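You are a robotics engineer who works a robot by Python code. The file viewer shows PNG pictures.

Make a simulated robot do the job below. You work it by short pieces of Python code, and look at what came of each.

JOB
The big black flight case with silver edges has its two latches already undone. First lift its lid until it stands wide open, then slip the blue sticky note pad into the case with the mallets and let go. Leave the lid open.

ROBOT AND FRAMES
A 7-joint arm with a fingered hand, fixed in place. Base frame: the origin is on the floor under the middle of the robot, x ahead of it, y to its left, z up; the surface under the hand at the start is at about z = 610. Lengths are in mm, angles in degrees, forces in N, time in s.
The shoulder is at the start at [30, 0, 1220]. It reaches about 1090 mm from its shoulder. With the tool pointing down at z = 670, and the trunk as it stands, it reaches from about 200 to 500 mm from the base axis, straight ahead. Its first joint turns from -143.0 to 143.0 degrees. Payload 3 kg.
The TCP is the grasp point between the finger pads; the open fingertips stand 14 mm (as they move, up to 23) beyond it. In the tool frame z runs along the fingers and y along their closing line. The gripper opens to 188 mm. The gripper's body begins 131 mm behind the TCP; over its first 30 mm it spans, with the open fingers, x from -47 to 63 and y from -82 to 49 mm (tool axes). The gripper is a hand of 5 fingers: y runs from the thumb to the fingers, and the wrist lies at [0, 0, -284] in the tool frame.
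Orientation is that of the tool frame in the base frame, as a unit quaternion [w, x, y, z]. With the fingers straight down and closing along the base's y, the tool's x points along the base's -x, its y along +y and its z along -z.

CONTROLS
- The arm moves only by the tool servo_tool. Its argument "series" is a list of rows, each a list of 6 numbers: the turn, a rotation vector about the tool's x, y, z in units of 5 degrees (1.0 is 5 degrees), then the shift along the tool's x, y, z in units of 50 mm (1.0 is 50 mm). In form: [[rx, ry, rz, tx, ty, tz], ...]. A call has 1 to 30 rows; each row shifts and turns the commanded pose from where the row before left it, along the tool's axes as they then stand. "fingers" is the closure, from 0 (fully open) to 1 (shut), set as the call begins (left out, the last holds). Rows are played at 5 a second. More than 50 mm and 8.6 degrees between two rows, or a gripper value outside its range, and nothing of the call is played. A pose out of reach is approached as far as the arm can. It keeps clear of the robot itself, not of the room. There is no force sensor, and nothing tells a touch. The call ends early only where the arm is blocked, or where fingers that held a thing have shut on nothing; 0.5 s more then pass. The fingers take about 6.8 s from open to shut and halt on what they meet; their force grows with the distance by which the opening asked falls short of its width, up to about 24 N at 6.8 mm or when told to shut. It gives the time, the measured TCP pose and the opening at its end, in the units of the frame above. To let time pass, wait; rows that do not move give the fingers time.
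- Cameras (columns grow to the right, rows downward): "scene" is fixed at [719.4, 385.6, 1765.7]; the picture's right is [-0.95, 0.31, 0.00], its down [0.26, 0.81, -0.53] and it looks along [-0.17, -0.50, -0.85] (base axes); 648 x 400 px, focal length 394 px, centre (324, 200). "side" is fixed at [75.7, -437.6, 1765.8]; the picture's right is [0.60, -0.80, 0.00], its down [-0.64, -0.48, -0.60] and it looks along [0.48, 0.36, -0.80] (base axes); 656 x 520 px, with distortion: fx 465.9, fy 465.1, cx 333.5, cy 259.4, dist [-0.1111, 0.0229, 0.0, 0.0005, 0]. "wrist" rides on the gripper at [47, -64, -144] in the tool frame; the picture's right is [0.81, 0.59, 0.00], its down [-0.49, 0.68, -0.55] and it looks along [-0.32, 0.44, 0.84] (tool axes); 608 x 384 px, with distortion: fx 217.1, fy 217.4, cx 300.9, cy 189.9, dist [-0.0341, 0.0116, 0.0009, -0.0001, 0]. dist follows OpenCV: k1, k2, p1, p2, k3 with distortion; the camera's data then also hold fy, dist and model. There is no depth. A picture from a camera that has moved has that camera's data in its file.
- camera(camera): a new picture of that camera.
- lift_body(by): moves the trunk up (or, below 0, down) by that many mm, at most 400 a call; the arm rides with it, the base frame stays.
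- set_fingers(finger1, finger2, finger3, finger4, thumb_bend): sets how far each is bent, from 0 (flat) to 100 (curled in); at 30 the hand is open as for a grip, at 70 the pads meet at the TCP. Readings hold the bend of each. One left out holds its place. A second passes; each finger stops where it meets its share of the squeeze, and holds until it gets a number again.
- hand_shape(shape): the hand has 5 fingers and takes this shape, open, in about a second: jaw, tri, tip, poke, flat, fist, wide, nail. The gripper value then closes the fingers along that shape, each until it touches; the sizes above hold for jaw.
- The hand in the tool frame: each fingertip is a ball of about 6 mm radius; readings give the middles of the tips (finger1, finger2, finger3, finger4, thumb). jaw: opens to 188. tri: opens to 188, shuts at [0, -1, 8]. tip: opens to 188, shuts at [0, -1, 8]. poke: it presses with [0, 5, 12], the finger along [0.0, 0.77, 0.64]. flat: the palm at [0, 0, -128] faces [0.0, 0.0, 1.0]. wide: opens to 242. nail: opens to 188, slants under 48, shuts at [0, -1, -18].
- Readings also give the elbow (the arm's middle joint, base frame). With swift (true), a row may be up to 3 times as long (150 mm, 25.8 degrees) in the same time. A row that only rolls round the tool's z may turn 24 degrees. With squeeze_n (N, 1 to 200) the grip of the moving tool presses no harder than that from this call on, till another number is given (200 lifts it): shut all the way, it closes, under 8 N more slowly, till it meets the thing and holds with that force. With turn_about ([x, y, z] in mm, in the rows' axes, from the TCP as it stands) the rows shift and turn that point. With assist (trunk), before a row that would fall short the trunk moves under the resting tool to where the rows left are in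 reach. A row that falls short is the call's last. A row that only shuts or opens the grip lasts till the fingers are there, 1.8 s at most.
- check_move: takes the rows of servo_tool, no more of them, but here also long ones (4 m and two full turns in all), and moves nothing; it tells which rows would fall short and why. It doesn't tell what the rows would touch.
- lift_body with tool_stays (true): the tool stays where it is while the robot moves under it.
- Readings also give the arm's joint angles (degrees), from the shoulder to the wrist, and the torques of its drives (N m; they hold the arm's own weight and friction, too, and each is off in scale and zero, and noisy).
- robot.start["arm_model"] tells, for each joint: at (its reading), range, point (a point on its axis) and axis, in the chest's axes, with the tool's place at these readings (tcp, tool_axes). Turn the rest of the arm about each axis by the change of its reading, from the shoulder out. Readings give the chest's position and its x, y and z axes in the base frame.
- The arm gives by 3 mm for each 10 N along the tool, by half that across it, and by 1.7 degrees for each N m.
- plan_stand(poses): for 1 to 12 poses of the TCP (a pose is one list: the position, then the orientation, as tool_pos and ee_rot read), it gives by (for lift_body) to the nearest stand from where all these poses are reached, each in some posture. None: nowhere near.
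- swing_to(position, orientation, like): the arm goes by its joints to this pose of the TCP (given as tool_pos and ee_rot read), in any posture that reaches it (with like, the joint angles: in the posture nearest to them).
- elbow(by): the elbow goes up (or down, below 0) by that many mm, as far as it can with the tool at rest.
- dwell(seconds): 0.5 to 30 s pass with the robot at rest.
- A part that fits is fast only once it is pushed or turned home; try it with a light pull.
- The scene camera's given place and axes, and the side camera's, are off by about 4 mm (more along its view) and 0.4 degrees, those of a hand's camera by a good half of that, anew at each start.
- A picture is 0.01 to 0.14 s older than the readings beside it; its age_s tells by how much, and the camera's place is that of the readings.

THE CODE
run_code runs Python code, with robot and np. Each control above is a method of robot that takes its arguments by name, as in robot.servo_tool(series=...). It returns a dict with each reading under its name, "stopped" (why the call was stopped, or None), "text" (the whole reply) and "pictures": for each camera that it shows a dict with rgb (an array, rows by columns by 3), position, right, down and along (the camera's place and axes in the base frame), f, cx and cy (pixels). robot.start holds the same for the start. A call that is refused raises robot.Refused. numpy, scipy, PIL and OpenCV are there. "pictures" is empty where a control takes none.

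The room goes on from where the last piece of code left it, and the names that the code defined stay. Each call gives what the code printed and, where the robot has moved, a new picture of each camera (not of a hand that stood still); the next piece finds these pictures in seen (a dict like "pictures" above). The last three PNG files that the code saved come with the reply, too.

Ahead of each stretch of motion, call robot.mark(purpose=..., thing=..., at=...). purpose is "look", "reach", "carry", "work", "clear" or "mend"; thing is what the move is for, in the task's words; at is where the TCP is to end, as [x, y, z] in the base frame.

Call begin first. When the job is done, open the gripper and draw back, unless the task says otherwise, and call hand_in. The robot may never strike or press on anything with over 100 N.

Request:
begin()

```text
The code runs in /workdir/runs/start0.
clock: 0.0
tool_pos: [625.5, -143.1, 1225.0]
ee_rot: [-0.001, 0.0, 1.0, 0.0]
opening: 188.0
shape: jaw
bend: [30.0, 30.0, 30.0, 30.0, 30.0]
fingertips: [[94.8, -31.1, 8.2], [59.4, 80.6, 8.4], [-59.7, 80.5, 7.9], [-94.7, -30.4, 8.1], [-0.4, -99.8, 7.8]]
joint angles: [19.3, 23.5, -3.6, -0.8, 2.6, 37.6, -101.5]
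joint torques: [-0.8, -13.71, 2.09, -2.31, 0.2, 0.06, 0.16]
elbow: [426.5, -100.1, 1526.7]
trunk travel left (down, up): [-328.0, 162.0]
chest position: [-0.0, -1.0, 1303.8]
chest axes: [[1.0, 0.0002, 0.0], [-0.0002, 1.0, 0.0], [0.0, 0.0, 1.0]]
at 0 s; pictures: scene, wrist, side
```

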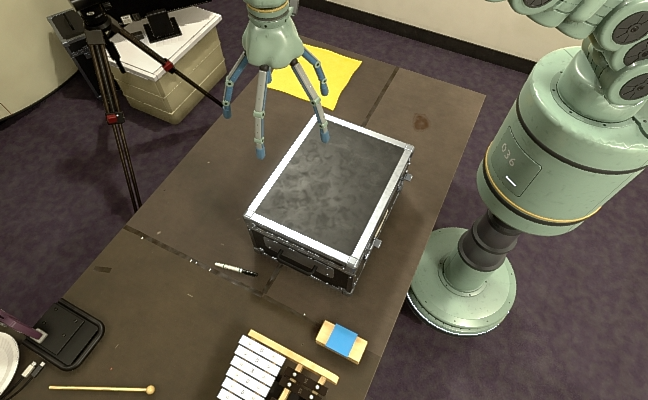

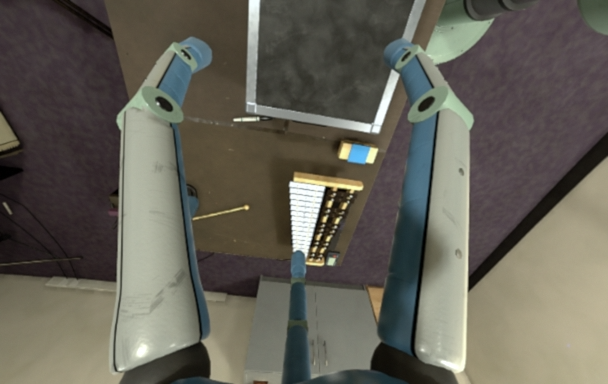

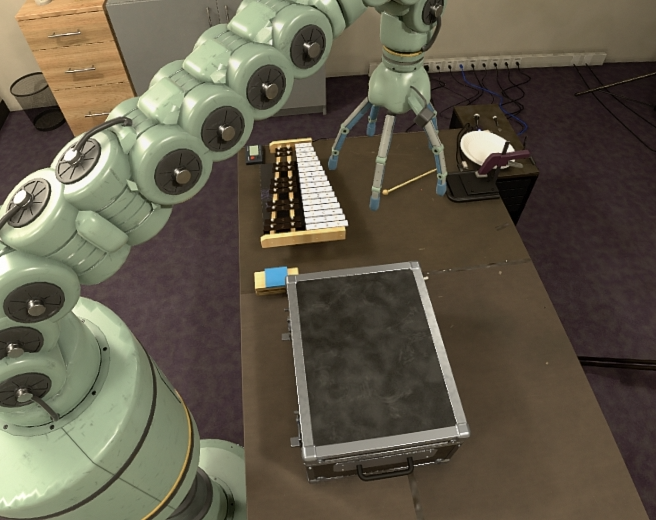

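```python
from PIL import Image
import cv2, json
S=robot.start
print(S.keys())
print(S['arm_model'])
for k,p in S['pictures'].items():
    print(k,{a:b for a,b in p.items() if a!='rgb'})
def crop(p,box,sc,name):
    im=Image.fromarray(np.asarray(p['rgb']).astype(np.uint8)).crop(box)
    im=im.resize((im.width*sc,im.height*sc),Image.BICUBIC); im.save(name)
P=S['pictures']
crop(P['scene'],(220,90,440,380),4,'a.png')
crop(P['side'],(235,240,495,500),4,'b.png')
crop(P['wrist'],(220,0,450,190),4,'c.png')
```

```text
dict_keys(['stopped', 'text', 'clock', 'tool_pos', 'ee_rot', 'opening', 'shape', 'bend', 'fingertips', 'joint angles', 'joint torques', 'elbow', 'trunk travel left (down, up)', 'chest position', 'chest axes', 'pictures', 'arm_model'])
{'at': [19.29, 23.49, -3.59, -0.83, 2.6, 37.56, -101.53], 'range': [[-141.0, 141.0], [-24.0, 37.0], [-36.0, 36.0], [-17.0, 37.0], [-164.0, 164.0], [-39.0, 39.0], [-172.0, 172.0]], 'point': [[30.0, 0.0, -85.0], [94.6, -22.6, 96.9], [203.6, -56.7, 137.4], [425.9, -102.4, 222.7], [480.7, -113.6, 246.1], [625.2, -143.0, 204.2], [625.2, -143.0, 144.2]], 'axis': [[0.0, 0.0, -1.0], [0.9911, 2.8316, 0.0], [0.6309, -0.2208, -1.885], [0.8659, 3.9016, -0.1673], [0.9041, -0.1841, 0.3857], [0.5985, 2.9397, 0.0002], [0.0, 0.0001, -1.0]], 'slides': [False, False, False, False, False, False, False], 'tcp': [625.2, -143.0, -79.6], 'tool_axes': [[-1.0, -0.0003, 0.0], [-0.0003, 1.0, 0.0001], [0.0, 0.0001, -1.0]]}
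scene {'position': array([ 719.4,  385.6, 1765.7]), 'right': array([-0.95  ,  0.3122,  0.    ]), 'down': array([ 0.2648,  0.8057, -0.5298]), 'along': array([-0.1654, -0.5033, -0.8481]), 'f': 394.3, 'cx': 324.0, 'cy': 200.0, 'age_s': 0.038}
wrist {'position': array([ 580.2, -206.3, 1370.7]), 'right': array([-0.8088,  0.588 ,  0.0014]), 'down': array([0.4932, 0.6771, 0.5461]), 'along': array([ 0.3202,  0.4424, -0.8377]), 'f': 217.1, 'cx': 300.9, 'cy': 189.9, 'fy': 217.4, 'dist': array([-0.0341,  0.0116,  0.0009, -0.0001,  0.    ]), 'model': 'radial', 'age_s': 0.043}
side {'position': array([  75.7, -437.6, 1765.8]), 'right': array([ 0.6026, -0.798 ,  0.    ]), 'down': array([-0.6357, -0.48  , -0.6045]), 'along': array([ 0.4824,  0.3643, -0.7966]), 'f': 465.9, 'cx': 333.5, 'cy': 259.4, 'fy': 465.1, 'dist': array([-0.1111,  0.0229,  0.    ,  0.0005,  0.    ]), 'model': 'radial', 'age_s': 0.025}
at 0 s; pictures: a.png, b.png, c.png
```

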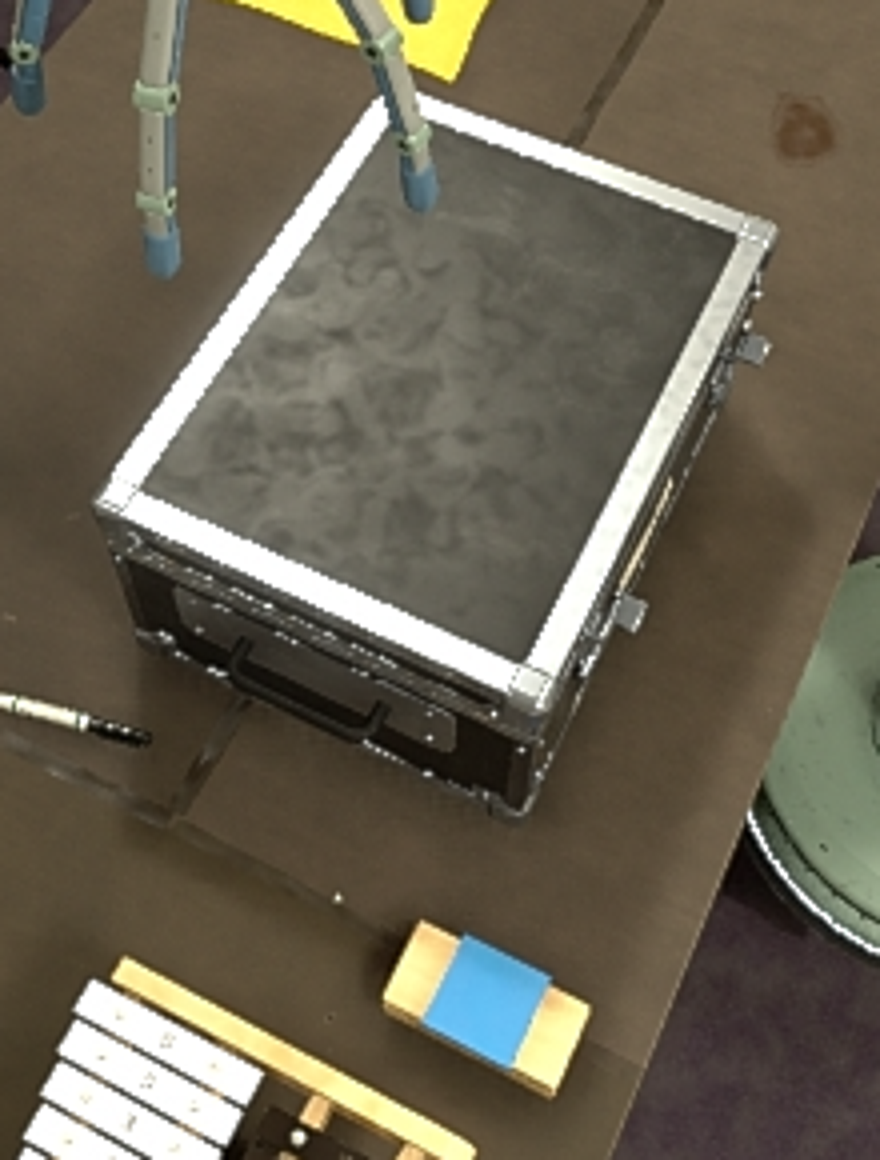

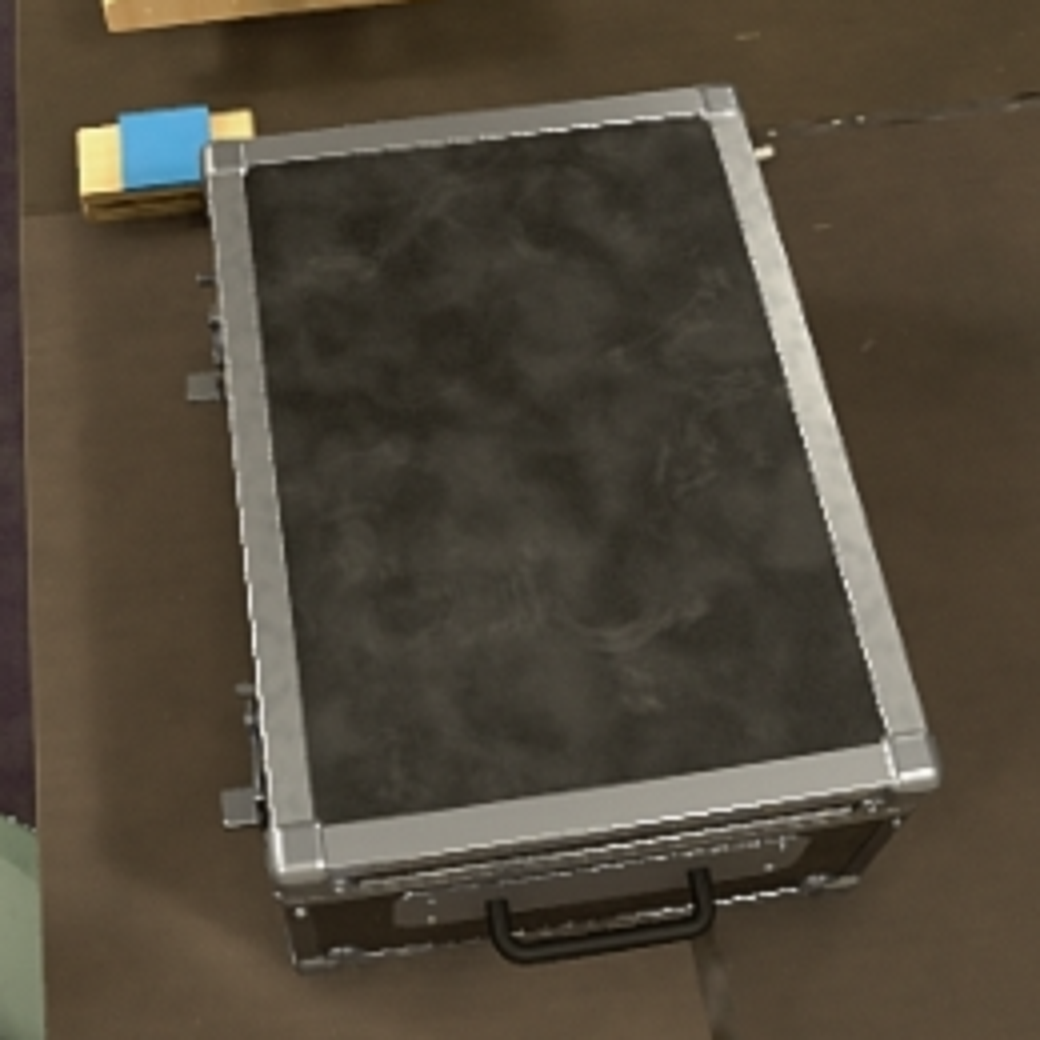

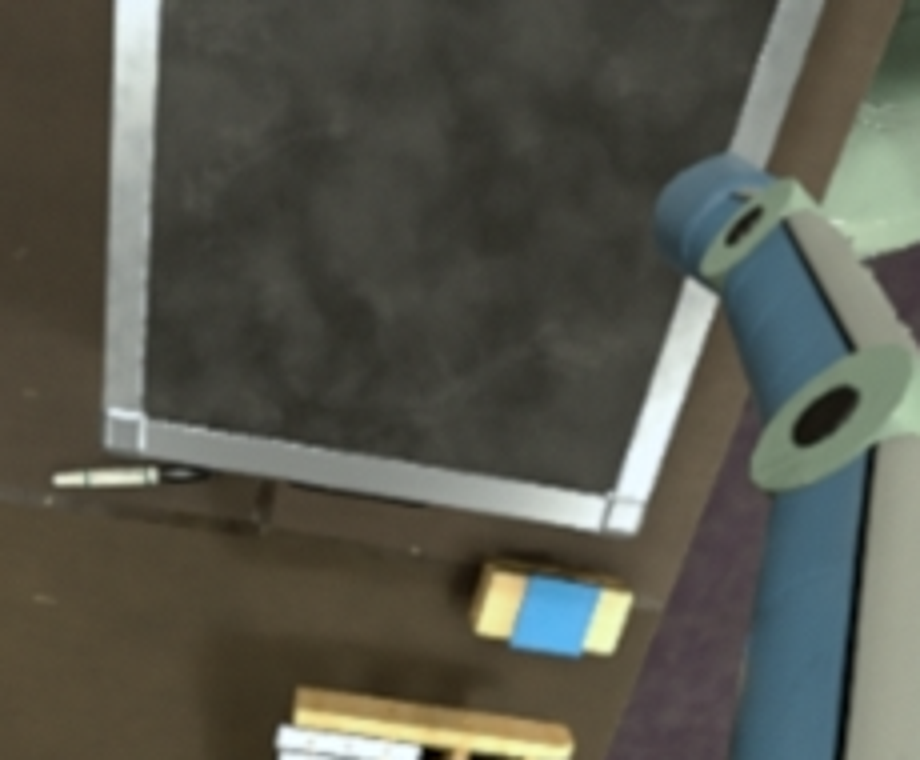

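```python
from scipy.spatial.transform import Rotation as Rot
np.set_printoptions(precision=2,suppress=True,linewidth=160)
def Kof(p): return np.array([[p['f'],0,p['cx']],[0,p.get('fy',p['f']),p['cy']],[0,0,1.]])
def Rof(p):
    M=np.array([p['right'],p['down'],p['along']],float).T
    U,_,V=np.linalg.svd(M); return U@V
def dist_of(p): return np.array(p.get('dist',np.zeros(5)),float)
def ray(p,uv):
    xy=cv2.undistortPointsIter(np.array([[uv]],float),Kof(p),dist_of(p),None,None,(3,50,1e-9))[0,0]
    d=Rof(p)@np.array([xy[0],xy[1],1]); return np.array(p['position'],float),d/np.linalg.norm(d)
def proj(p,X):
    X=np.atleast_2d(np.array(X,float)); Y=(X-p['position'])@Rof(p)
    return cv2.projectPoints(Y,np.zeros(3),np.zeros(3),Kof(p),dist_of(p))[0][:,0]
def onz(p,uv,z):
    o,d=ray(p,uv); return o+d*(z-o[2])/d[2]
def tri(obs):
    A=np.zeros((3,3));b=np.zeros(3);rs=[]
    for p,uv in obs:
        o,d=ray(p,uv);M=np.eye(3)-np.outer(d,d);A+=M;b+=M@o;rs.append((o,M))
    X=np.linalg.solve(A,b); return X,[round(float(np.linalg.norm(M@(X-o))),1) for o,M in rs]
def cz(box,sc): return lambda x,y:(box[0]+(x+.5)/sc-.5,box[1]+(y+.5)/sc-.5)
a=cz((220,90),4);b=cz((235,240),4);c=cz((220,0),4)
sc_,si_,wr_=P['scene'],P['side'],P['wrist']
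pts={'FL inner':[(sc_,a(525,662)),(si_,b(246,170)),(wr_,c(612,492))],
'BL inner':[(sc_,a(141,490)),(si_,b(708,117)),(wr_,c(143,415))],
'FR inner':[(sc_,a(738,236)),(si_,b(317,822))],
'BR inner':[(sc_,a(408,118)),(si_,b(886,742))],
'latchL':[(sc_,a(632,612)),(si_,b(203,386))],
'latchR':[(sc_,a(755,347)),(si_,b(238,807))],
'pad1':[(sc_,a(513,1068)),(si_,b(119,114)),(wr_,c(581,657))],
'pad2':[(sc_,a(423,1023)),(si_,b(207,106)),(wr_,c(511,648))],
'pad3':[(sc_,a(552,977)),(si_,b(123,188)),(wr_,c(600,587))],
'pad4':[(sc_,a(465,934)),(wr_,c(529,577))],
'blk1':[(sc_,a(555,1085)),(si_,b(77,130)),(wr_,c(612,653))],
'blk2':[(sc_,a(385,995)),(si_,b(250,111)),(wr_,c(476,632))],
'blk3':[(sc_,a(591,1006)),(si_,b(80,194)),(wr_,c(631,596))],
}
T={}
for k,o in pts.items():
    T[k],e=tri(o);print(k,T[k],e)
print('foot FL',onz(sc_,a(522,820),610),'BL',onz(sc_,a(140,648),610),'FR',onz(si_,b(297,972),610),'BR',onz(si_,b(862,885),610))
print('speck',tri([(sc_,a(338,898)),(wr_,c(415,550))]))
print('edge',onz(sc_,a(610,1158),610),onz(sc_,a(878,495),610),onz(si_,b(18,0),610),onz(si_,b(45,1038),610))
```

```text
FL inner [526.21  16.06 842.76] [0.2, 1.1, 1.2]
BL inner [ 728.48 -184.5   840.36] [1.1, 1.1, 2.0]
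FR inner [ 252.49 -258.63  842.84] [1.9, 1.9]
BR inner [ 451.62 -459.33  835.8 ] [2.0, 2.0]
latchL [426.06 -27.44 765.88] [0.5, 0.5]
latchR [ 247.71 -206.05  767.47] [1.8, 1.8]
pad1 [597.02 213.44 659.46] [0.8, 1.8, 1.4]
pad2 [644.06 167.97 657.43] [0.3, 2.3, 2.5]
pad3 [551.51 166.3  656.14] [1.0, 0.4, 1.3]
pad4 [598.19 120.62 657.72] [0.5, 0.5]
blk1 [572.15 231.8  651.39] [0.7, 0.9, 1.0]
blk2 [662.61 141.02 650.82] [0.3, 0.6, 0.8]
blk3 [532.15 191.84 650.21] [1.1, 0.9, 1.8]
foot FL [524.1  42.8 610. ] BL [ 765.27 -184.72  610.  ] FR [ 219.73 -256.84  610.  ] BR [ 459.85 -497.07  610.  ]
speck (array([671.54,  57.26, 614.59]), [0.9, 0.9])
edge [548.44 280.32 610.  ] [ 140.54 -127.91  610.  ] [655.86 383.09 610.  ] [ 102.51 -165.22  610.  ]
at 0 s; pictures: none, as the robot has not moved
```

```python
U=np.array([1,-1,0])/2**.5;V=np.array([1,1,0])/2**.5;Z=np.array([0,0,1.])
C=np.array([U,V,Z]).T
def W(u,v,z): return C@np.array([u,v,z],float)
def uvz(X): return np.array(X,float)@C
def rect(p,o,e1,e2,r1,r2,s):
    g1=np.arange(r1[0],r1[1],np.sign(r1[1]-r1[0])/s);g2=np.arange(r2[0],r2[1],np.sign(r2[1]-r2[0])/s)
    G1,G2=np.meshgrid(g1,g2);X=np.array(o)+G1[...,None]*e1+G2[...,None]*e2
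    Y=(X-p['position'])@Rof(p);x=Y[...,0]/Y[...,2];y=Y[...,1]/Y[...,2];k=dist_of(p);r=x*x+y*y
    f=1+k[0]*r+k[1]*r*r+k[4]*r**3
    xd=x*f+2*k[2]*x*y+k[3]*(r+2*x*x);yd=y*f+k[2]*(r+2*y*y)+2*k[3]*x*y
    K=Kof(p)
    im=cv2.remap(np.asarray(p['rgb']).astype(np.uint8),(xd*K[0,0]+K[0,2]).astype(np.float32),(yd*K[1,1]+K[1,2]).astype(np.float32),cv2.INTER_CUBIC)
    im=(255*(im/255.)**.7).astype(np.uint8).copy()
    for t in range(-1000,1600,20):
        if min(r1)<t<max(r1):
            i=int(abs(t-r1[0])*s);cv2.line(im,(i,0),(i,6),(255,255,0),1)
            if t%40==0:cv2.putText(im,str(t),(i-12,18),0,.4,(255,255,0),1)
        if min(r2)<t<max(r2):
            i=int(abs(t-r2[0])*s);cv2.line(im,(0,i),(6,i),(255,255,0),1);cv2.putText(im,str(t),(8,i+4),0,.4,(255,255,0),1)
    return im
for k in T: print(k,uvz(T[k]))
A=rect(sc_,W(0,408,0),U,Z,(720,280),(880,590),2.5);B=rect(si_,W(0,-29,0),U,Z,(720,280),(880,590),2.5)
Image.fromarray(np.vstack([A,B])).save('a.png')
crop(sc_,(335,135,425,300),8,'b.png')
crop(si_,(265,265,335,490),6,'c.png')
```

```text
FL inner [360.73 383.44 842.76]
BL inner [645.58 384.65 840.36]
FR inner [361.42  -4.34 842.84]
BR inner [644.15  -5.45 835.8 ]
latchL [320.67 281.86 765.88]
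latchR [320.86  29.46 767.47]
pad1 [271.24 573.08 659.46]
pad2 [336.65 574.2  657.43]
pad3 [272.38 507.57 656.14]
pad4 [337.69 508.27 657.72]
blk1 [240.67 568.48 651.39]
blk2 [368.82 568.25 650.82]
blk3 [240.63 511.94 650.21]
at 0 s; pictures: a.png, b.png, c.png
```

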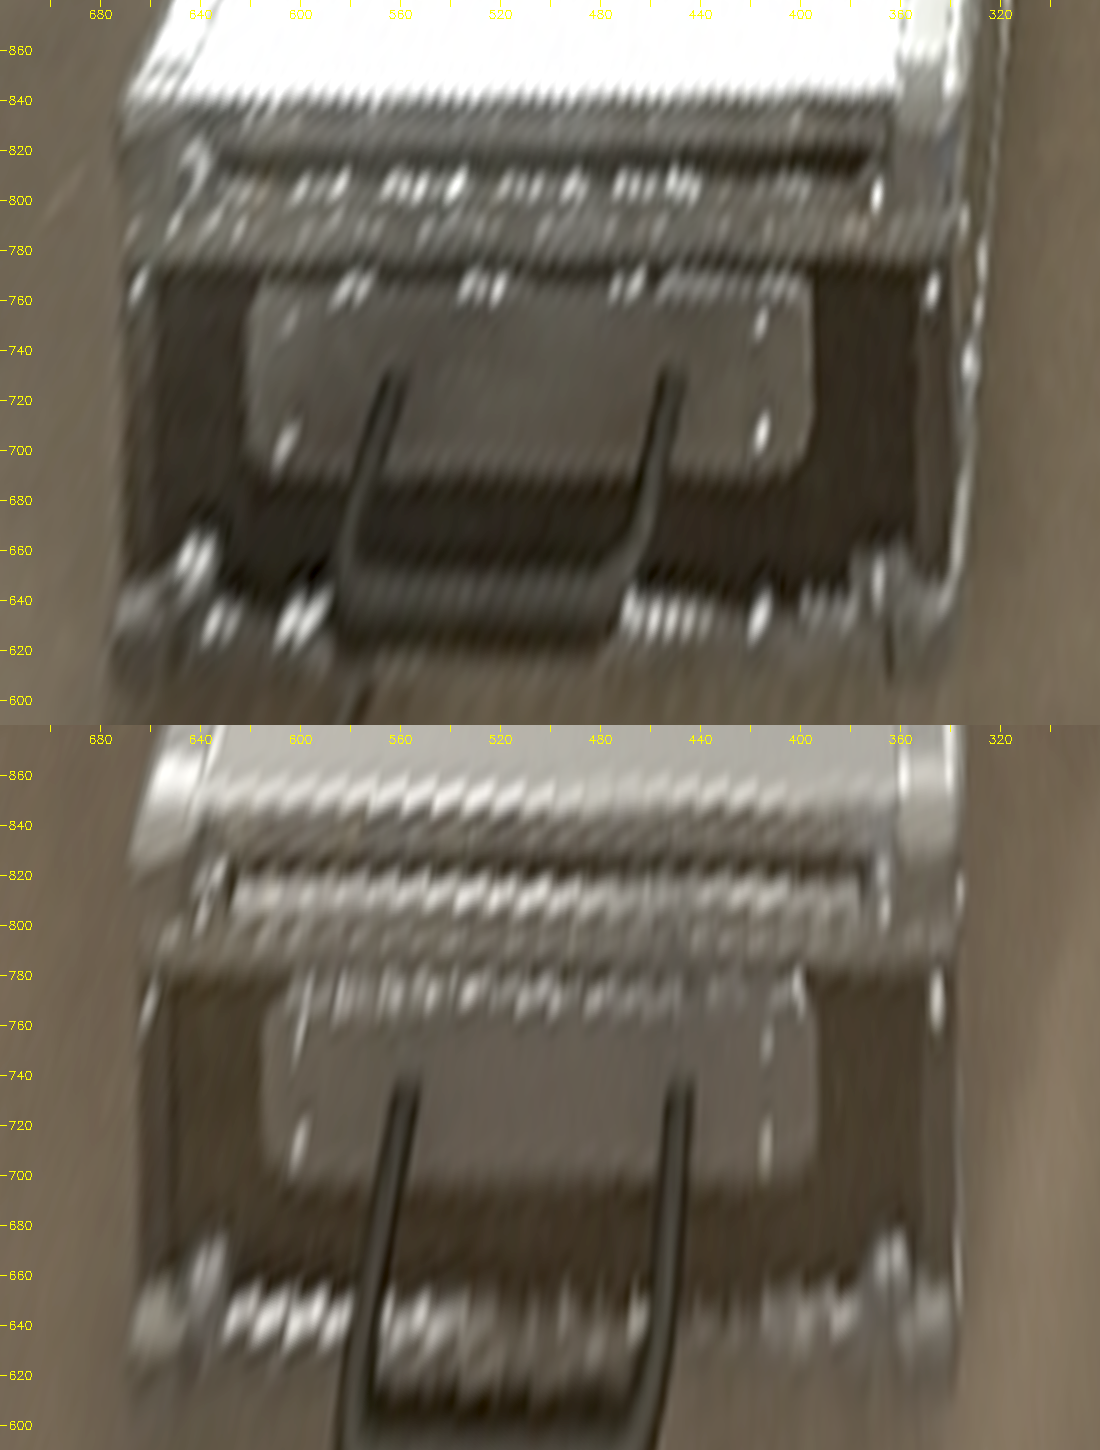

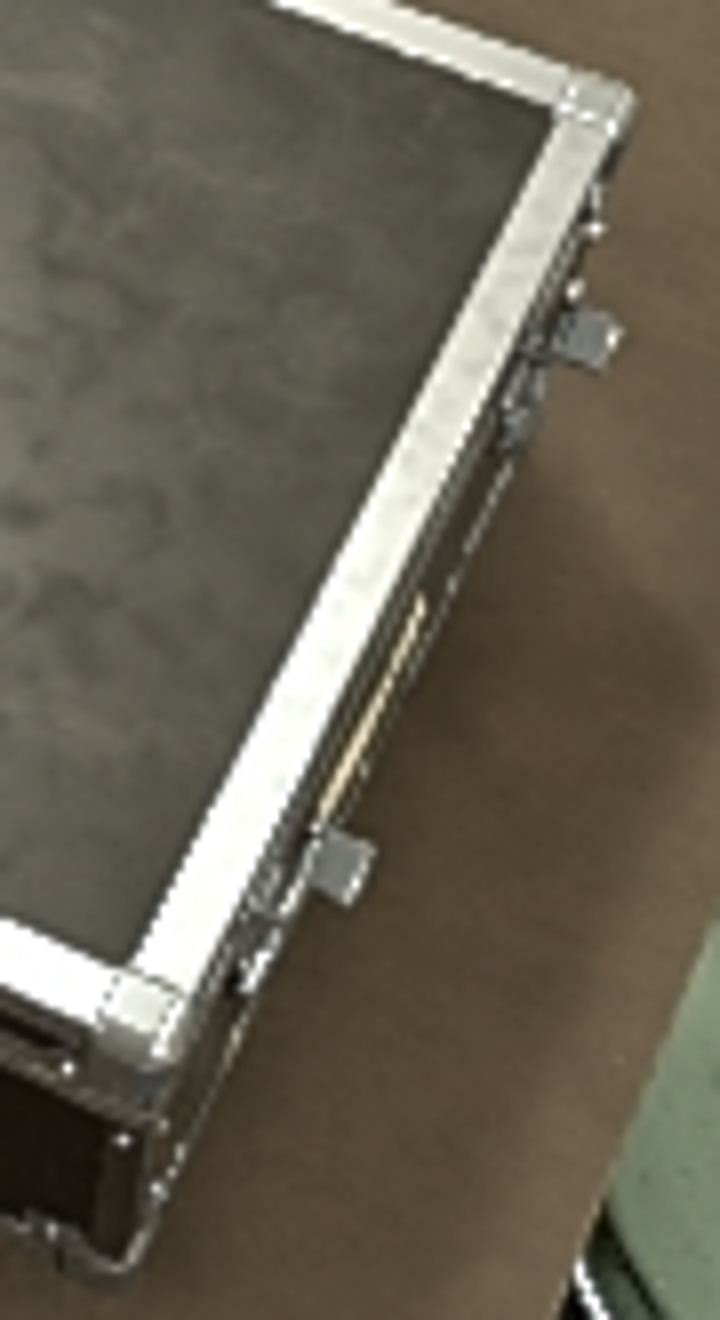

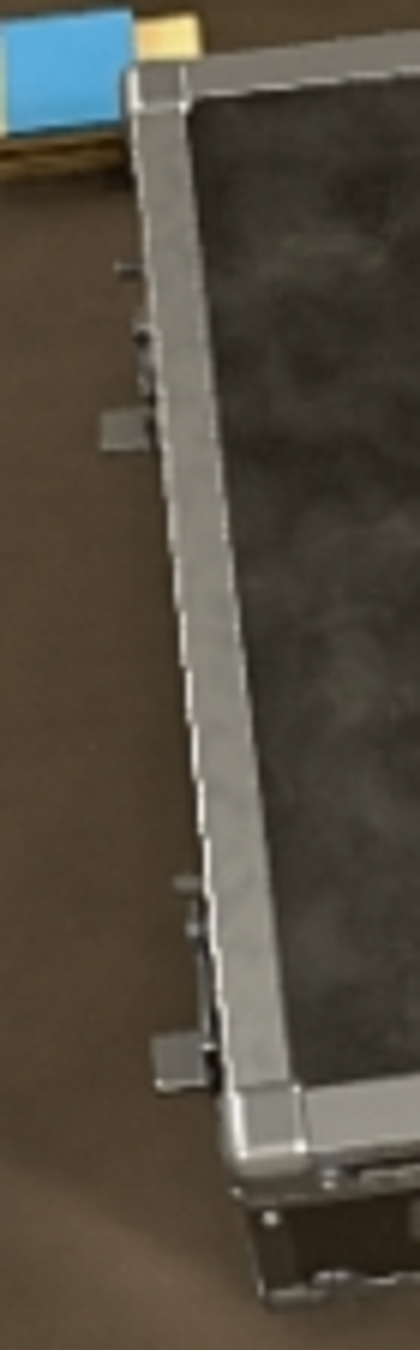

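```python
crop(sc_,(210,0,345,170),6,'a.png')
crop(si_,(315,40,460,220),6,'b.png')
def q2R(q): return Rot.from_quat([q[1],q[2],q[3],q[0]]).as_matrix()
def R2q(R):
    q=Rot.from_matrix(R).as_quat(); return [float(q[3]),float(q[0]),float(q[1]),float(q[2])]
def Rtool(phi,yaw=0,lean=0):
    f=np.radians(phi); y=np.cos(f)*U+np.sin(f)*Z; z=np.sin(f)*U-np.cos(f)*Z
    R=np.array([np.cross(y,z),y,z]).T
    return Rot.from_rotvec(Z*np.radians(yaw)).as_matrix()@Rot.from_rotvec(U*np.radians(lean)).as_matrix()@R
def row(p0,R0,p1,R1):
    return [float(x) for x in np.r_[np.degrees(Rot.from_matrix(R0.T@R1).as_rotvec())/5,R0.T@(p1-p0)/50]]
p0=np.array(S['tool_pos']);R0=q2R(S['ee_rot'])
for phi in (0,15,25,35,45,55):
    r=robot.plan_stand(poses=[list(map(float,W(355,190,835)))+R2q(Rtool(phi))])
    print(phi,r['text'])
for phi in (0,15,30,45,60,80):
    r=robot.plan_stand(poses=[list(map(float,W(750,190,1100)))+R2q(Rtool(phi))])
    print('end',phi,r['text'])
print(robot.check_move(series=[row(p0,R0,W(340,190,900),Rtool(30))]))
```

```text
0 by: 0.0
15 by: 0.0
25 by: 0.0
35 by: 0.0
45 by: 0.0
55 by: 0.0
end 0 by: None
end 15 by: None
end 30 by: 0.0
end 45 by: 0.0
end 60 by: 0.0
end 80 by: 0.0
{'stopped': None, 'text': 'would fall short: row 1 (row 1: joint 4 at its end (1 is at the shoulder); short by 99.0 mm and 33.0 degrees; the last pose is in reach with the trunk moved by 50.0 mm; with assist the robot looks for a place from which the rows are in reach)\nfingertips at the last pose, as now bent (base frame): [[426.0, -23.0, 877.0], [469.0, -117.0, 933.0], [386.0, -200.0, 933.0], [292.0, -157.0, 877.0], [317.0, -48.0, 842.0]]', 'would fall short': 'row 1 (row 1: joint 4 at its end (1 is at the shoulder); short by 99.0 mm and 33.0 degrees; the last pose is in reach with the trunk moved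 by 50.0 mm; with assist the robot looks for a place from which the rows are in reach)', 'fingertips at the last pose, as now bent (base frame)': [[426.0, -23.0, 877.0], [469.0, -117.0, 933.0], [386.0, -200.0, 933.0], [292.0, -157.0, 877.0], [317.0, -48.0, 842.0]], 'pictures': {}}
at 0 s; pictures: scene, wrist, side, a.png, b.png
```

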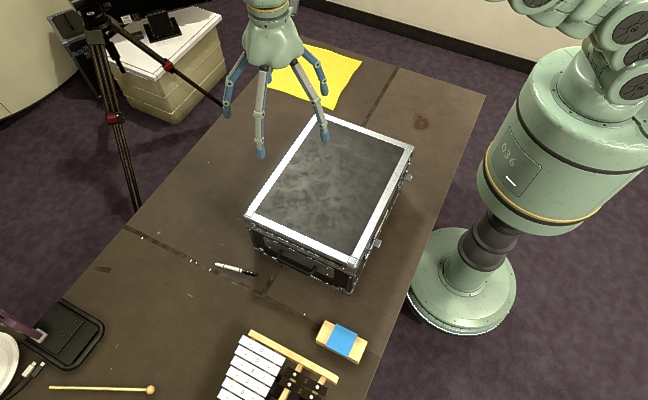

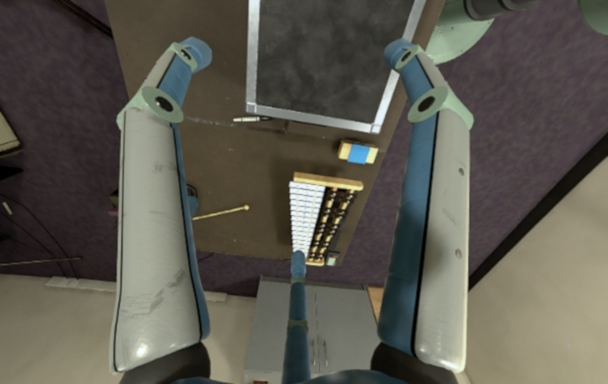

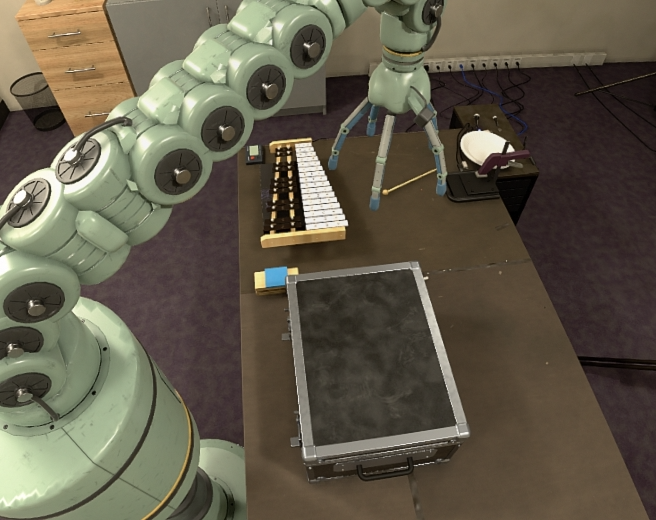

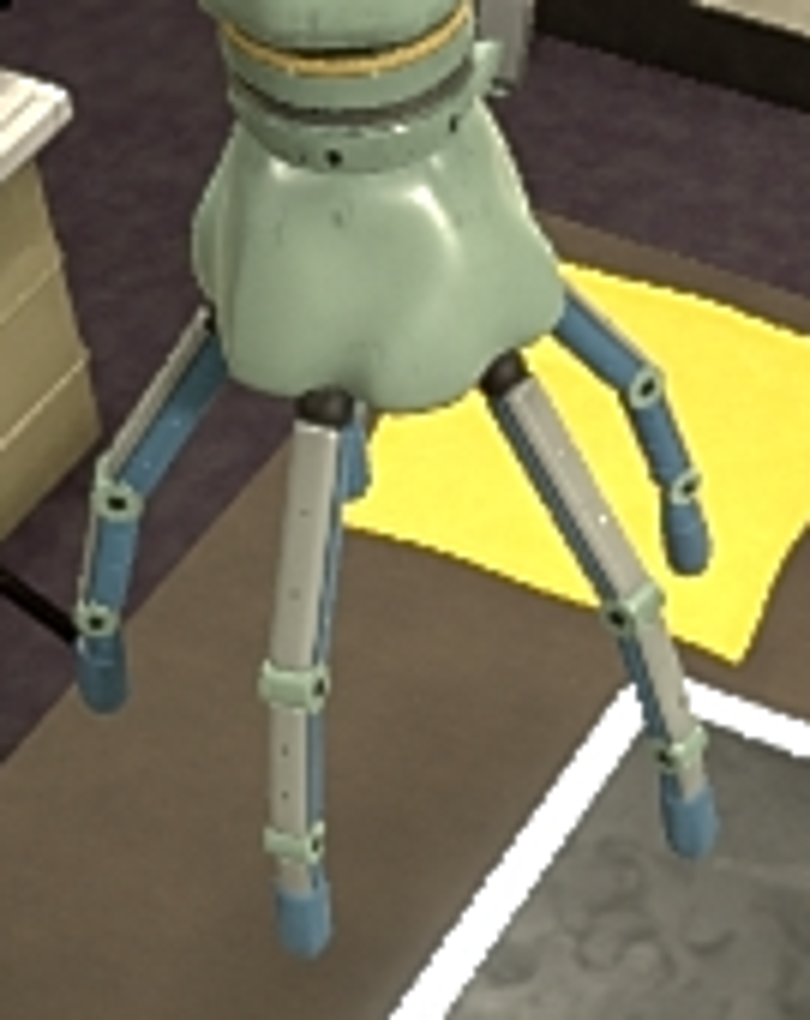

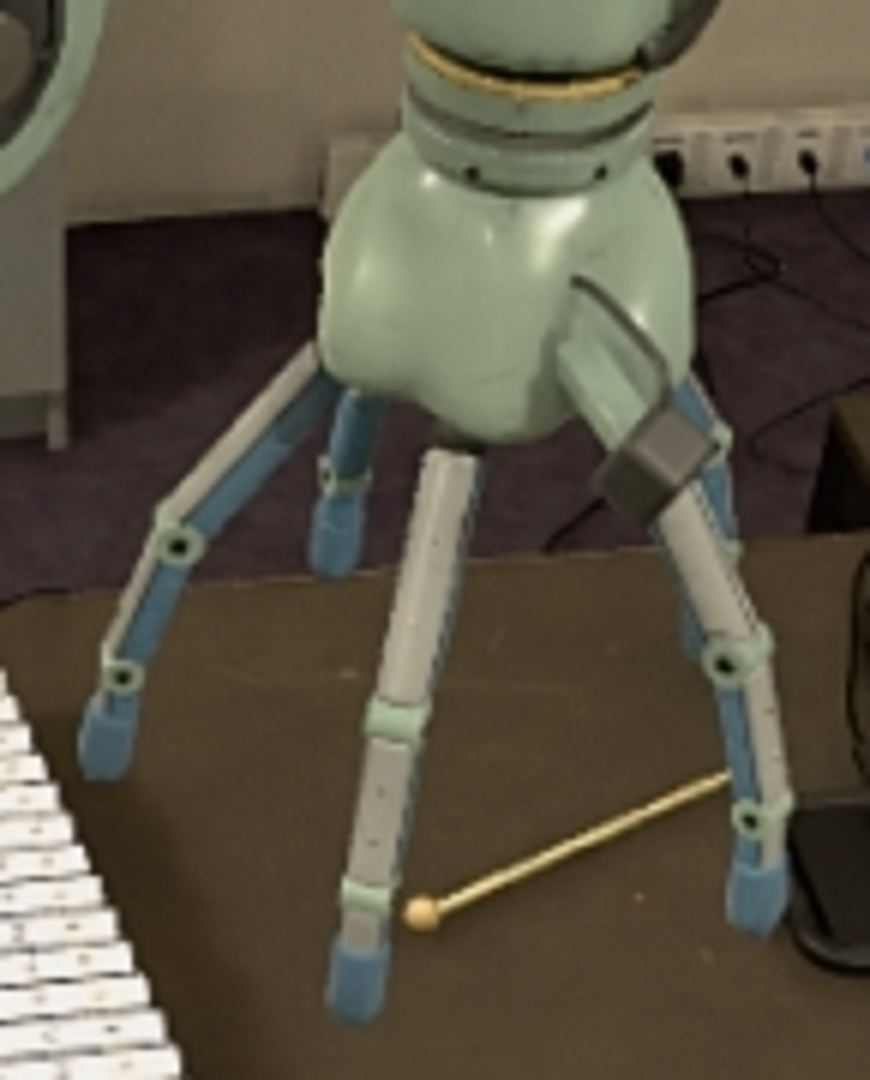

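```python
a=cz((210,0),6);b=cz((315,40),6)
for n,o in {'f2 base':[(sc_,a(325,405)),(si_,b(335,345))],'f2 j2':[(sc_,a(294,685)),(si_,b(180,535))],'f2 j3':[(sc_,a(294,843)),(si_,b(122,668))],'f2 tip':[(sc_,a(305,932)),(si_,b(103,757))],
 'f1 base':[(sc_,a(505,372)),(si_,b(460,432))],'f1 j2':[(sc_,a(632,610)),(si_,b(397,720))],'f1 j3':[(sc_,a(678,750)),(si_,b(367,895))],'f1 tip':[(sc_,a(692,835)),(si_,b(355,997))]}.items():
    X,e=tri(o);t=R0.T@(X-p0);print(n,t,np.hypot(*t[:2]),e)
for v in (190,300,370):
  for phi in (0,10,20,30):
    r=robot.check_move(series=[row(p0,R0,W(355,v,900),Rtool(phi)),row(W(355,v,900),Rtool(phi),W(355,v,835),Rtool(phi))])
    print(v,phi,r['text'].split('\n')[0])
```

```text
f2 base [ -14.22   39.05 -125.27] 41.558659767114285 [18.5, 18.5]
f2 j2 [-23.71  75.2  -52.48] 78.84601436736168 [36.8, 36.8]
f2 j3 [-26.2   88.48   0.88] 92.28001001882619 [45.0, 45.0]
f2 tip [-26.13  92.36  37.93] 95.98030557318708 [47.8, 47.8]
f1 base [  21.4     2.01 -116.55] 21.49048925980652 [6.8, 6.8]
f1 j2 [ 46.2    6.76 -31.53] 46.69540321030744 [15.5, 15.5]
f1 j3 [56.3   9.01 29.15] 57.01662466181427 [19.1, 19.1]
f1 tip [59.07 10.01 70.08] 59.91441978005129 [20.8, 20.8]
190 0 every row is in reach
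190 10 every row is in reach
190 20 every row is in reach
190 30 would fall short: row 1 (row 1: joint 4 at its end (1 is at the shoulder); short by 68.0 mm and 23.0 degrees; another posture of the arm reaches the last pose; with assist the robot looks for a place from which the rows are in reach)
300 0 every row is in reach
300 10 every row is in reach
300 20 every row is in reach
300 30 every row is in reach
370 0 every row is in reach
370 10 every row is in reach
370 20 every row is in reach
370 30 every row is in reach
at 0 s; pictures: scene, wrist, side
```

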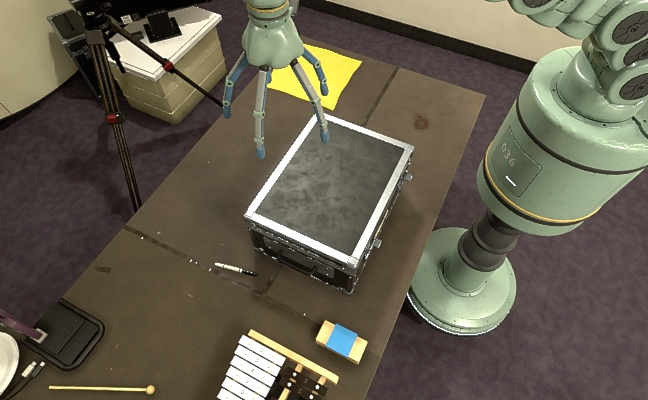

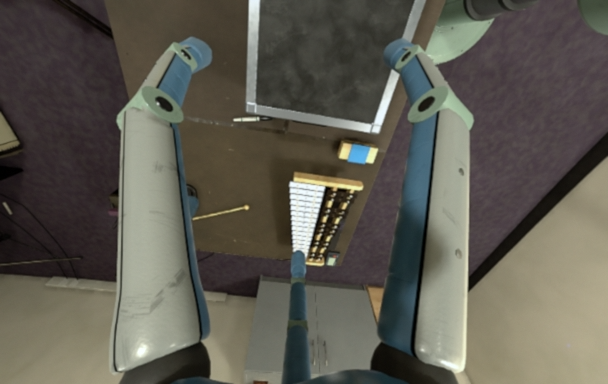

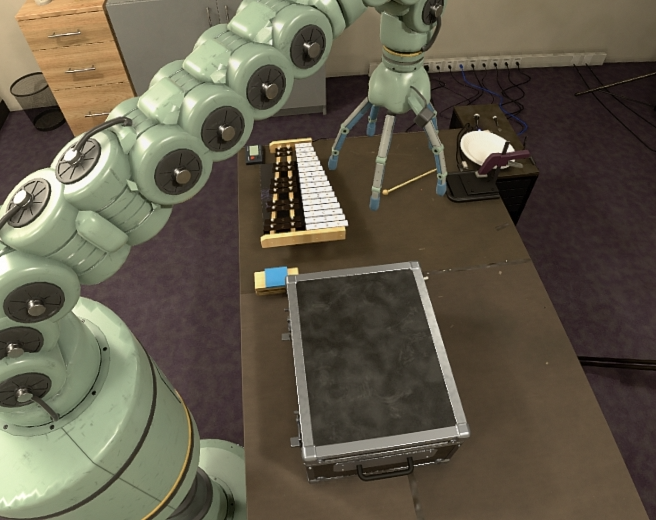

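```python
tips=p0+np.array(S['fingertips'])@R0.T
print((proj(sc_,tips)-[210,0]+.5)*6);print((proj(si_,tips)-[315,40]+.5)*6);print(proj(wr_,tips))
for n,o in {'f2 base':[(sc_,a(505,372)),(si_,b(345,345))],'f2 j2':[(sc_,a(632,610)),(si_,b(180,535))],'f2 j3':[(sc_,a(678,750)),(si_,b(122,668))],'f2 tip':[(sc_,a(692,835)),(si_,b(103,757))]}.items():
    X,e=tri(o);t=R0.T@(X-p0);print(n,t,np.hypot(*t[:2]),e)
```

```text
[[700.7  563.77]
 [706.   837.18]
 [322.18 933.11]
 [131.73 698.04]
 [368.25 488.92]]
[[ 351.19 1008.9 ]
 [ 100.94  771.37]
 [ 331.35  568.03]
 [ 695.63  650.9 ]
 [ 746.01  919.86]]
[[399.25  44.7 ]
 [410.53 197.19]
 [300.3  252.44]
 [193.19 198.15]
 [202.47  45.48]]
f2 base [  20.45   31.62 -134.07] 37.65843594886218 [0.3, 0.3]
f2 j2 [ 43.61  64.61 -73.82] 77.9559474992087 [0.7, 0.7]
f2 j3 [ 52.72  77.04 -27.67] 93.35076921447308 [0.8, 0.8]
f2 tip [55.61 81.53  5.79] 98.68887016622334 [0.9, 0.9]
at 0 s; pictures: none, as the robot has not moved
```

```python
HU,HZ=667.,795.
def lidpt(th,r,h,v):
    t=np.radians(th); return W(HU-r*np.cos(t)+h*np.sin(t),v,HZ+r*np.sin(t)+h*np.cos(t))
def rows_of(poses,p,R):
    out=[]
    for p1,R1 in poses: out.append(row(p,R,p1,R1));p,R=p1,R1
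    return out
pt=np.array([0,-45,-21.])
for v in (225,245):
  for phi in (30,35,40):
    R=Rtool(phi)
    poses=[(W(305,v,900)-Rtool(phi-12)@pt,Rtool(phi-12)),(W(312,v,820)-R@pt,R)]+[(lidpt(th,333,23,v)-R@pt,R) for th in range(0,121,10)]
    r=robot.check_move(series=rows_of(poses,p0,R0))
    print(v,phi,r['text'].split('\n')[0])
# trunk size
print(tri([(sc_,(512,181)),(si_,(165,440))]))
for z in (850,950,1050,1100,1150):
    print(z,[ (r_,proj(si_,[[r_*.6,-r_*.8,z]])[0].round(), proj(sc_,[[r_*.95,-r_*.31,z]])[0].round()) for r_ in (150,180,210)])
```

```text
225 30 would fall short: row 14, 15 (row 14: the arm can't take that pose from this posture; short by 54.0 mm and 0.0 degrees; no clear posture reaches the last pose from here; it does with the tool turned by [-21.0, -21.0, 0.0] degrees about the base axes; with assist the robot looks for a place from which the rows are in reach)
225 35 would fall short: row 14, 15 (row 14: the arm can't take that pose from this posture; short by 28.0 mm and 0.0 degrees; no clear posture reaches the last pose from here; it does with the tool turned by [-3.0, -27.0, 12.0] degrees about the base axes; with assist the robot looks for a place from which the rows are in reach)
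225 40 would fall short: row 14, 15 (row 14: joint 5 at its end (1 is at the shoulder); short by 4.0 mm and 0.0 degrees; no clear posture reaches the last pose from here; it does with the tool turned by [-4.0, -26.0, 14.0] degrees about the base axes; with assist the robot looks for a place from which the rows are in reach)
245 30 would fall short: row 14, 15 (row 14: the arm can't take that pose from this posture; short by 61.0 mm and 0.0 degrees; no clear posture reaches the last pose from here; with assist the robot looks for a place from which the rows are in reach)
245 35 would fall short: row 14, 15 (row 14: joint 5 at its end (1 is at the shoulder); short by 38.0 mm and 0.0 degrees; no clear posture reaches the last pose from here; it does with the tool turned by [-3.0, -27.0, 12.0] degrees about the base axes; with assist the robot looks for a place from which the rows are in reach)
245 40 would fall short: row 14, 15 (row 14: joint 5 at its end (1 is at the shoulder); short by 10.0 mm and 0.0 degrees; no clear posture reaches the last pose from here; it does with the tool turned by [-4.0, -26.0, 14.0] degrees about the base axes; with assist the robot looks for a place from which the rows are in reach)
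(array([ 67.48, -35.38, 898.98]), [13.7, 13.7])
850 [(150, array([204., 467.]), array([474., 194.])), (180, array([220., 467.]), array([463., 194.])), (210, array([235., 468.]), array([452., 194.]))]
950 [(150, array([190., 453.]), array([486., 173.])), (180, array([208., 454.]), array([474., 173.])), (210, array([225., 454.]), array([463., 173.]))]
1050 [(150, array([174., 436.]), array([501., 148.])), (180, array([193., 437.]), array([488., 148.])), (210, array([212., 437.]), array([475., 148.]))]
1100 [(150, array([164., 426.]), array([510., 133.])), (180, array([184., 427.]), array([496., 133.])), (210, array([205., 427.]), array([483., 133.]))]
1150 [(150, array([153., 415.]), array([519., 118.])), (180, array([175., 415.]), array([505., 118.])), (210, array([196., 416.]), array([491., 118.]))]
at 0 s; pictures: scene, wrist, side
```

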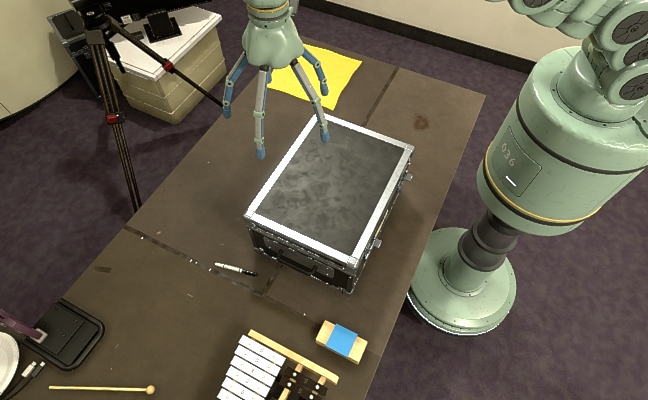

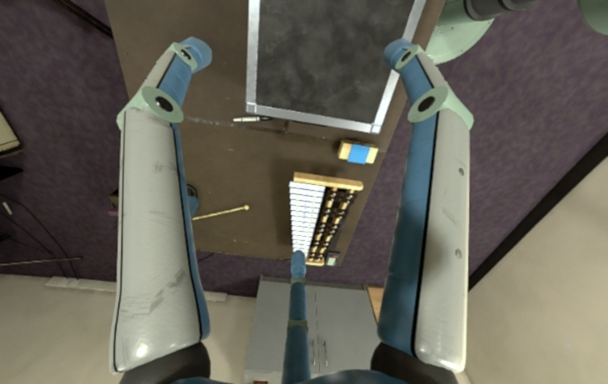

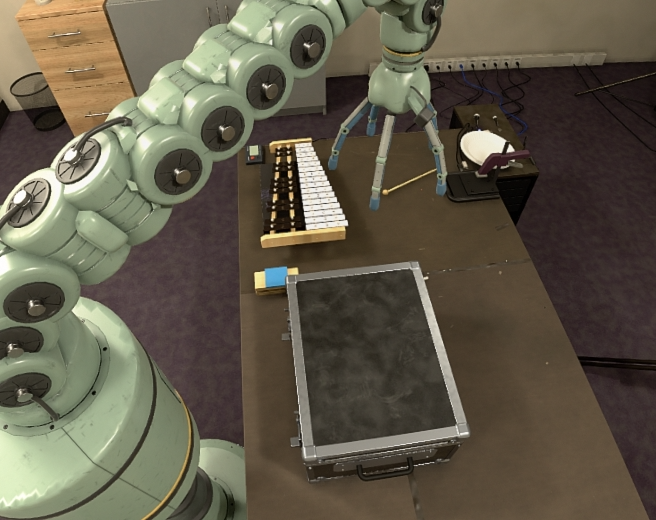

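```python
from scipy.spatial.transform import Slerp
from scipy.interpolate import CubicSpline, PchipInterpolator
st={'p':p0.copy(),'R':R0.copy(),'last':S}
LOG=[]
def tipsW(r): return np.array(r['tool_pos'])+np.array(r['fingertips'])@q2R(r['ee_rot']).T
def show(r):
    st['last']=r;LOG.append(r)
    R=q2R(r['ee_rot'])
    print('stopped',r['stopped'],'t',r['clock'],'tcp uvz',uvz(r['tool_pos']),'err',uvz(np.array(r['tool_pos'])-st['p']),'rot err',np.degrees(Rot.from_matrix(st['R'].T@R).as_rotvec()))
    for k in ('opening','bend','fingertips','joint angles','joint torques','elbow','trunk travel left (down, up)'):print(' ',k,r[k])
    print('  tips uvz',uvz(tipsW(r)).round(1).tolist())
def slerp(Ra,Rb,s): return Ra@Rot.from_rotvec(s*Rot.from_matrix(Ra.T@Rb).as_rotvec()).as_matrix()
def ease(n,k=.25):
    t=(np.arange(n)+.5)/n;w=np.minimum(1,np.minimum(t,1-t)/k);return np.cumsum(w)/w.sum()
def line(p1,R1,n,k=.25):
    return [(st['p']+s*(p1-st['p']),slerp(st['R'],R1,s)) for s in ease(n,k)]
def chk(poses):
    rows=rows_of(poses,st['p'],st['R']);A=np.array(rows)
    print('max step',np.linalg.norm(A[:,:3],axis=1).max()*5,np.linalg.norm(A[:,3:],axis=1).max()*50)
    t=robot.check_move(series=rows)['text'].split('\n')[0];print(t);return t.startswith('every')
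def go(poses,**kw):
    r=robot.servo_tool(series=rows_of(poses,st['p'],st['R']),**kw)
    st['p'],st['R']=poses[-1][0].copy(),poses[-1][1].copy();show(r);return r
def L(p): return [round(float(x),1) for x in p]
R1=Rtool(32);p1=W(300,225,865)-R1@pt
ps=line(p1,R1,24)
tri_t=np.array([[139,-45,-21],[59,81,8],[-59,81,8],[-139,-45,-21],[0,-100,8.]])
for p,R in ps[-10::2]: print(uvz(p+tri_t@R.T).round().tolist())
if chk(ps):
    robot.mark(purpose='reach',thing='lid of the black flight case',at=L(p1))
    show(robot.hand_shape(shape='tri'))
    r=go(ps)
```

```text
[[282.0, 327.0, 968.0], [426.0, 363.0, 1003.0], [508.0, 280.0, 1022.0], [475.0, 131.0, 1014.0], [356.0, 196.0, 944.0]]
[[281.0, 346.0, 931.0], [428.0, 342.0, 971.0], [486.0, 240.0, 986.0], [417.0, 106.0, 966.0], [321.0, 203.0, 898.0]]
[[288.0, 359.0, 898.0], [427.0, 317.0, 941.0], [458.0, 203.0, 949.0], [360.0, 91.0, 918.0], [293.0, 213.0, 856.0]]
[[295.0, 363.0, 877.0], [425.0, 296.0, 919.0], [436.0, 179.0, 923.0], [321.0, 87.0, 884.0], [277.0, 221.0, 827.0]]
[[299.0, 364.0, 866.0], [423.0, 285.0, 909.0], [424.0, 167.0, 909.0], [302.0, 86.0, 867.0], [270.0, 225.0, 813.0]]
max step 7.603563253028787 23.338699718815985
every row is in reach
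stopped None t 0.9 tcp uvz [ 543.55  341.04 1225.  ] err [ 0.07 -0.07  0.  ] rot err [0. 0. 0.]
  opening 188.0
  bend [0.0, 30.0, 30.0, 0.0, 29.0]
  fingertips [[137.8, -44.5, -18.0], [59.4, 80.6, 8.4], [-59.7, 80.5, 7.9], [-138.3, -44.3, -17.4], [-0.4, -99.8, 7.8]]
  joint angles [19.3, 23.5, -3.6, -0.8, 2.6, 37.6, -101.5]
  joint torques [-0.67, -14.55, 1.46, -2.68, 0.26, 0.05, 0.17]
  elbow [426.5, -100.1, 1526.7]
  trunk travel left (down, up) [-328.0, 162.0]
  tips uvz [[477.6, 212.2, 1243.3], [444.5, 356.0, 1216.7], [528.8, 440.2, 1217.0], [672.7, 407.5, 1242.1], [614.4, 270.7, 1217.2]]
stopped None t 6.2 tcp uvz [349.74 226.13 870.8 ] err [ 0.44  1.13 -0.24] rot err [-0.23  0.04  0.21]
  opening 188.1
  bend [0.0, 30.0, 30.0, 0.0, 30.0]
  fingertips [[139.2, -44.2, -18.6], [59.4, 80.6, 8.4], [-59.7, 80.5, 7.9], [-139.2, -44.1, -19.4], [-0.4, -99.8, 7.8]]
  joint angles [-11.4, 23.8, 29.6, 35.2, 12.9, -24.9, -13.1]
  joint torques [-0.72, -7.67, -0.28, 1.13, 0.05, -0.59, 0.12]
  elbow [331.0, -68.2, 1310.1]
  trunk travel left (down, up) [-328.0, 162.0]
  tips uvz [[302.8, 365.5, 863.3], [422.6, 285.2, 906.8], [421.9, 166.1, 906.9], [301.7, 87.1, 863.3], [269.5, 226.1, 811.0]]
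at 6 s; pictures: scene, wrist, side
```

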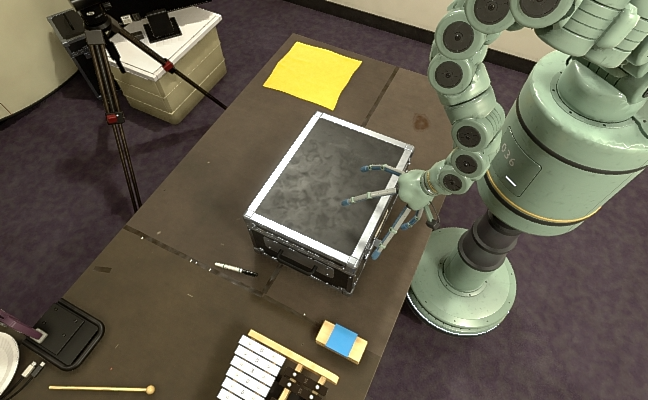

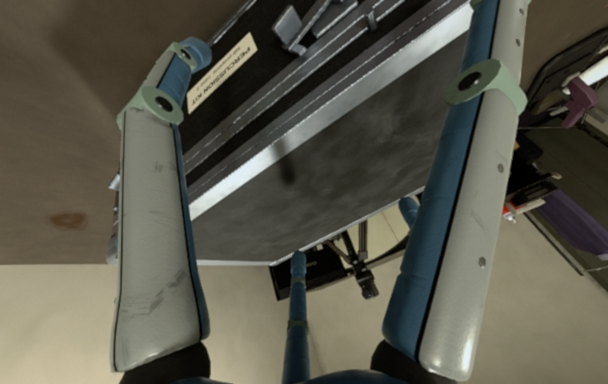

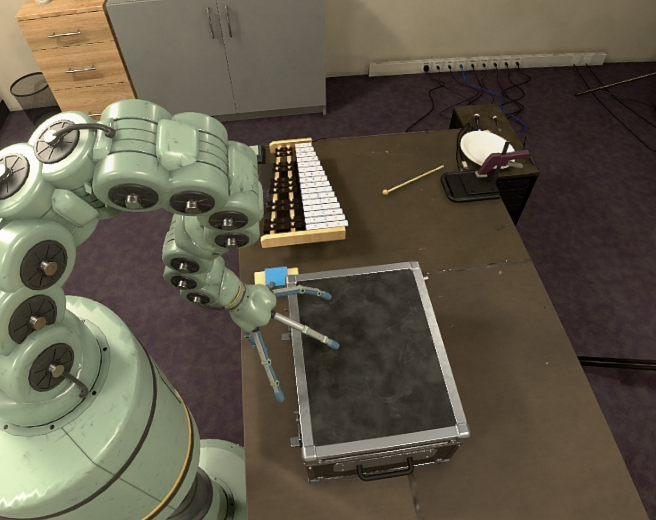

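```python
P1=dict(seen);r1=st['last']
A=rect(P1['wrist'],W(338,0,0),V,Z,(420,100),(880,700),3.5)
Image.fromarray(A).save('a.png')
def overlay(p,X,box,sc,name,lines=()):
    im=np.array(Image.fromarray(np.asarray(p['rgb']).astype(np.uint8)).crop(box).resize(((box[2]-box[0])*sc,(box[3]-box[1])*sc),Image.BICUBIC))
    f=lambda X:(proj(p,X)-box[:2]+.5)*sc-.5
    for q in f(X): cv2.drawMarker(im,(int(round(q[0])),int(round(q[1]))),(255,0,0),cv2.MARKER_CROSS,10,1)
    for A,B in lines:
        q=f(np.linspace(A,B,20));cv2.polylines(im,[q.round().astype(np.int32)],False,(0,255,0),1)
    Image.fromarray(im).save(name)
overlay(P1['scene'],tipsW(r1),(325,145,445,285),7,'b.png')
overlay(P1['side'],tipsW(r1),(235,260,355,415),7,'c.png')
```

```text
at 6 s; pictures: a.png, b.png, c.png
```

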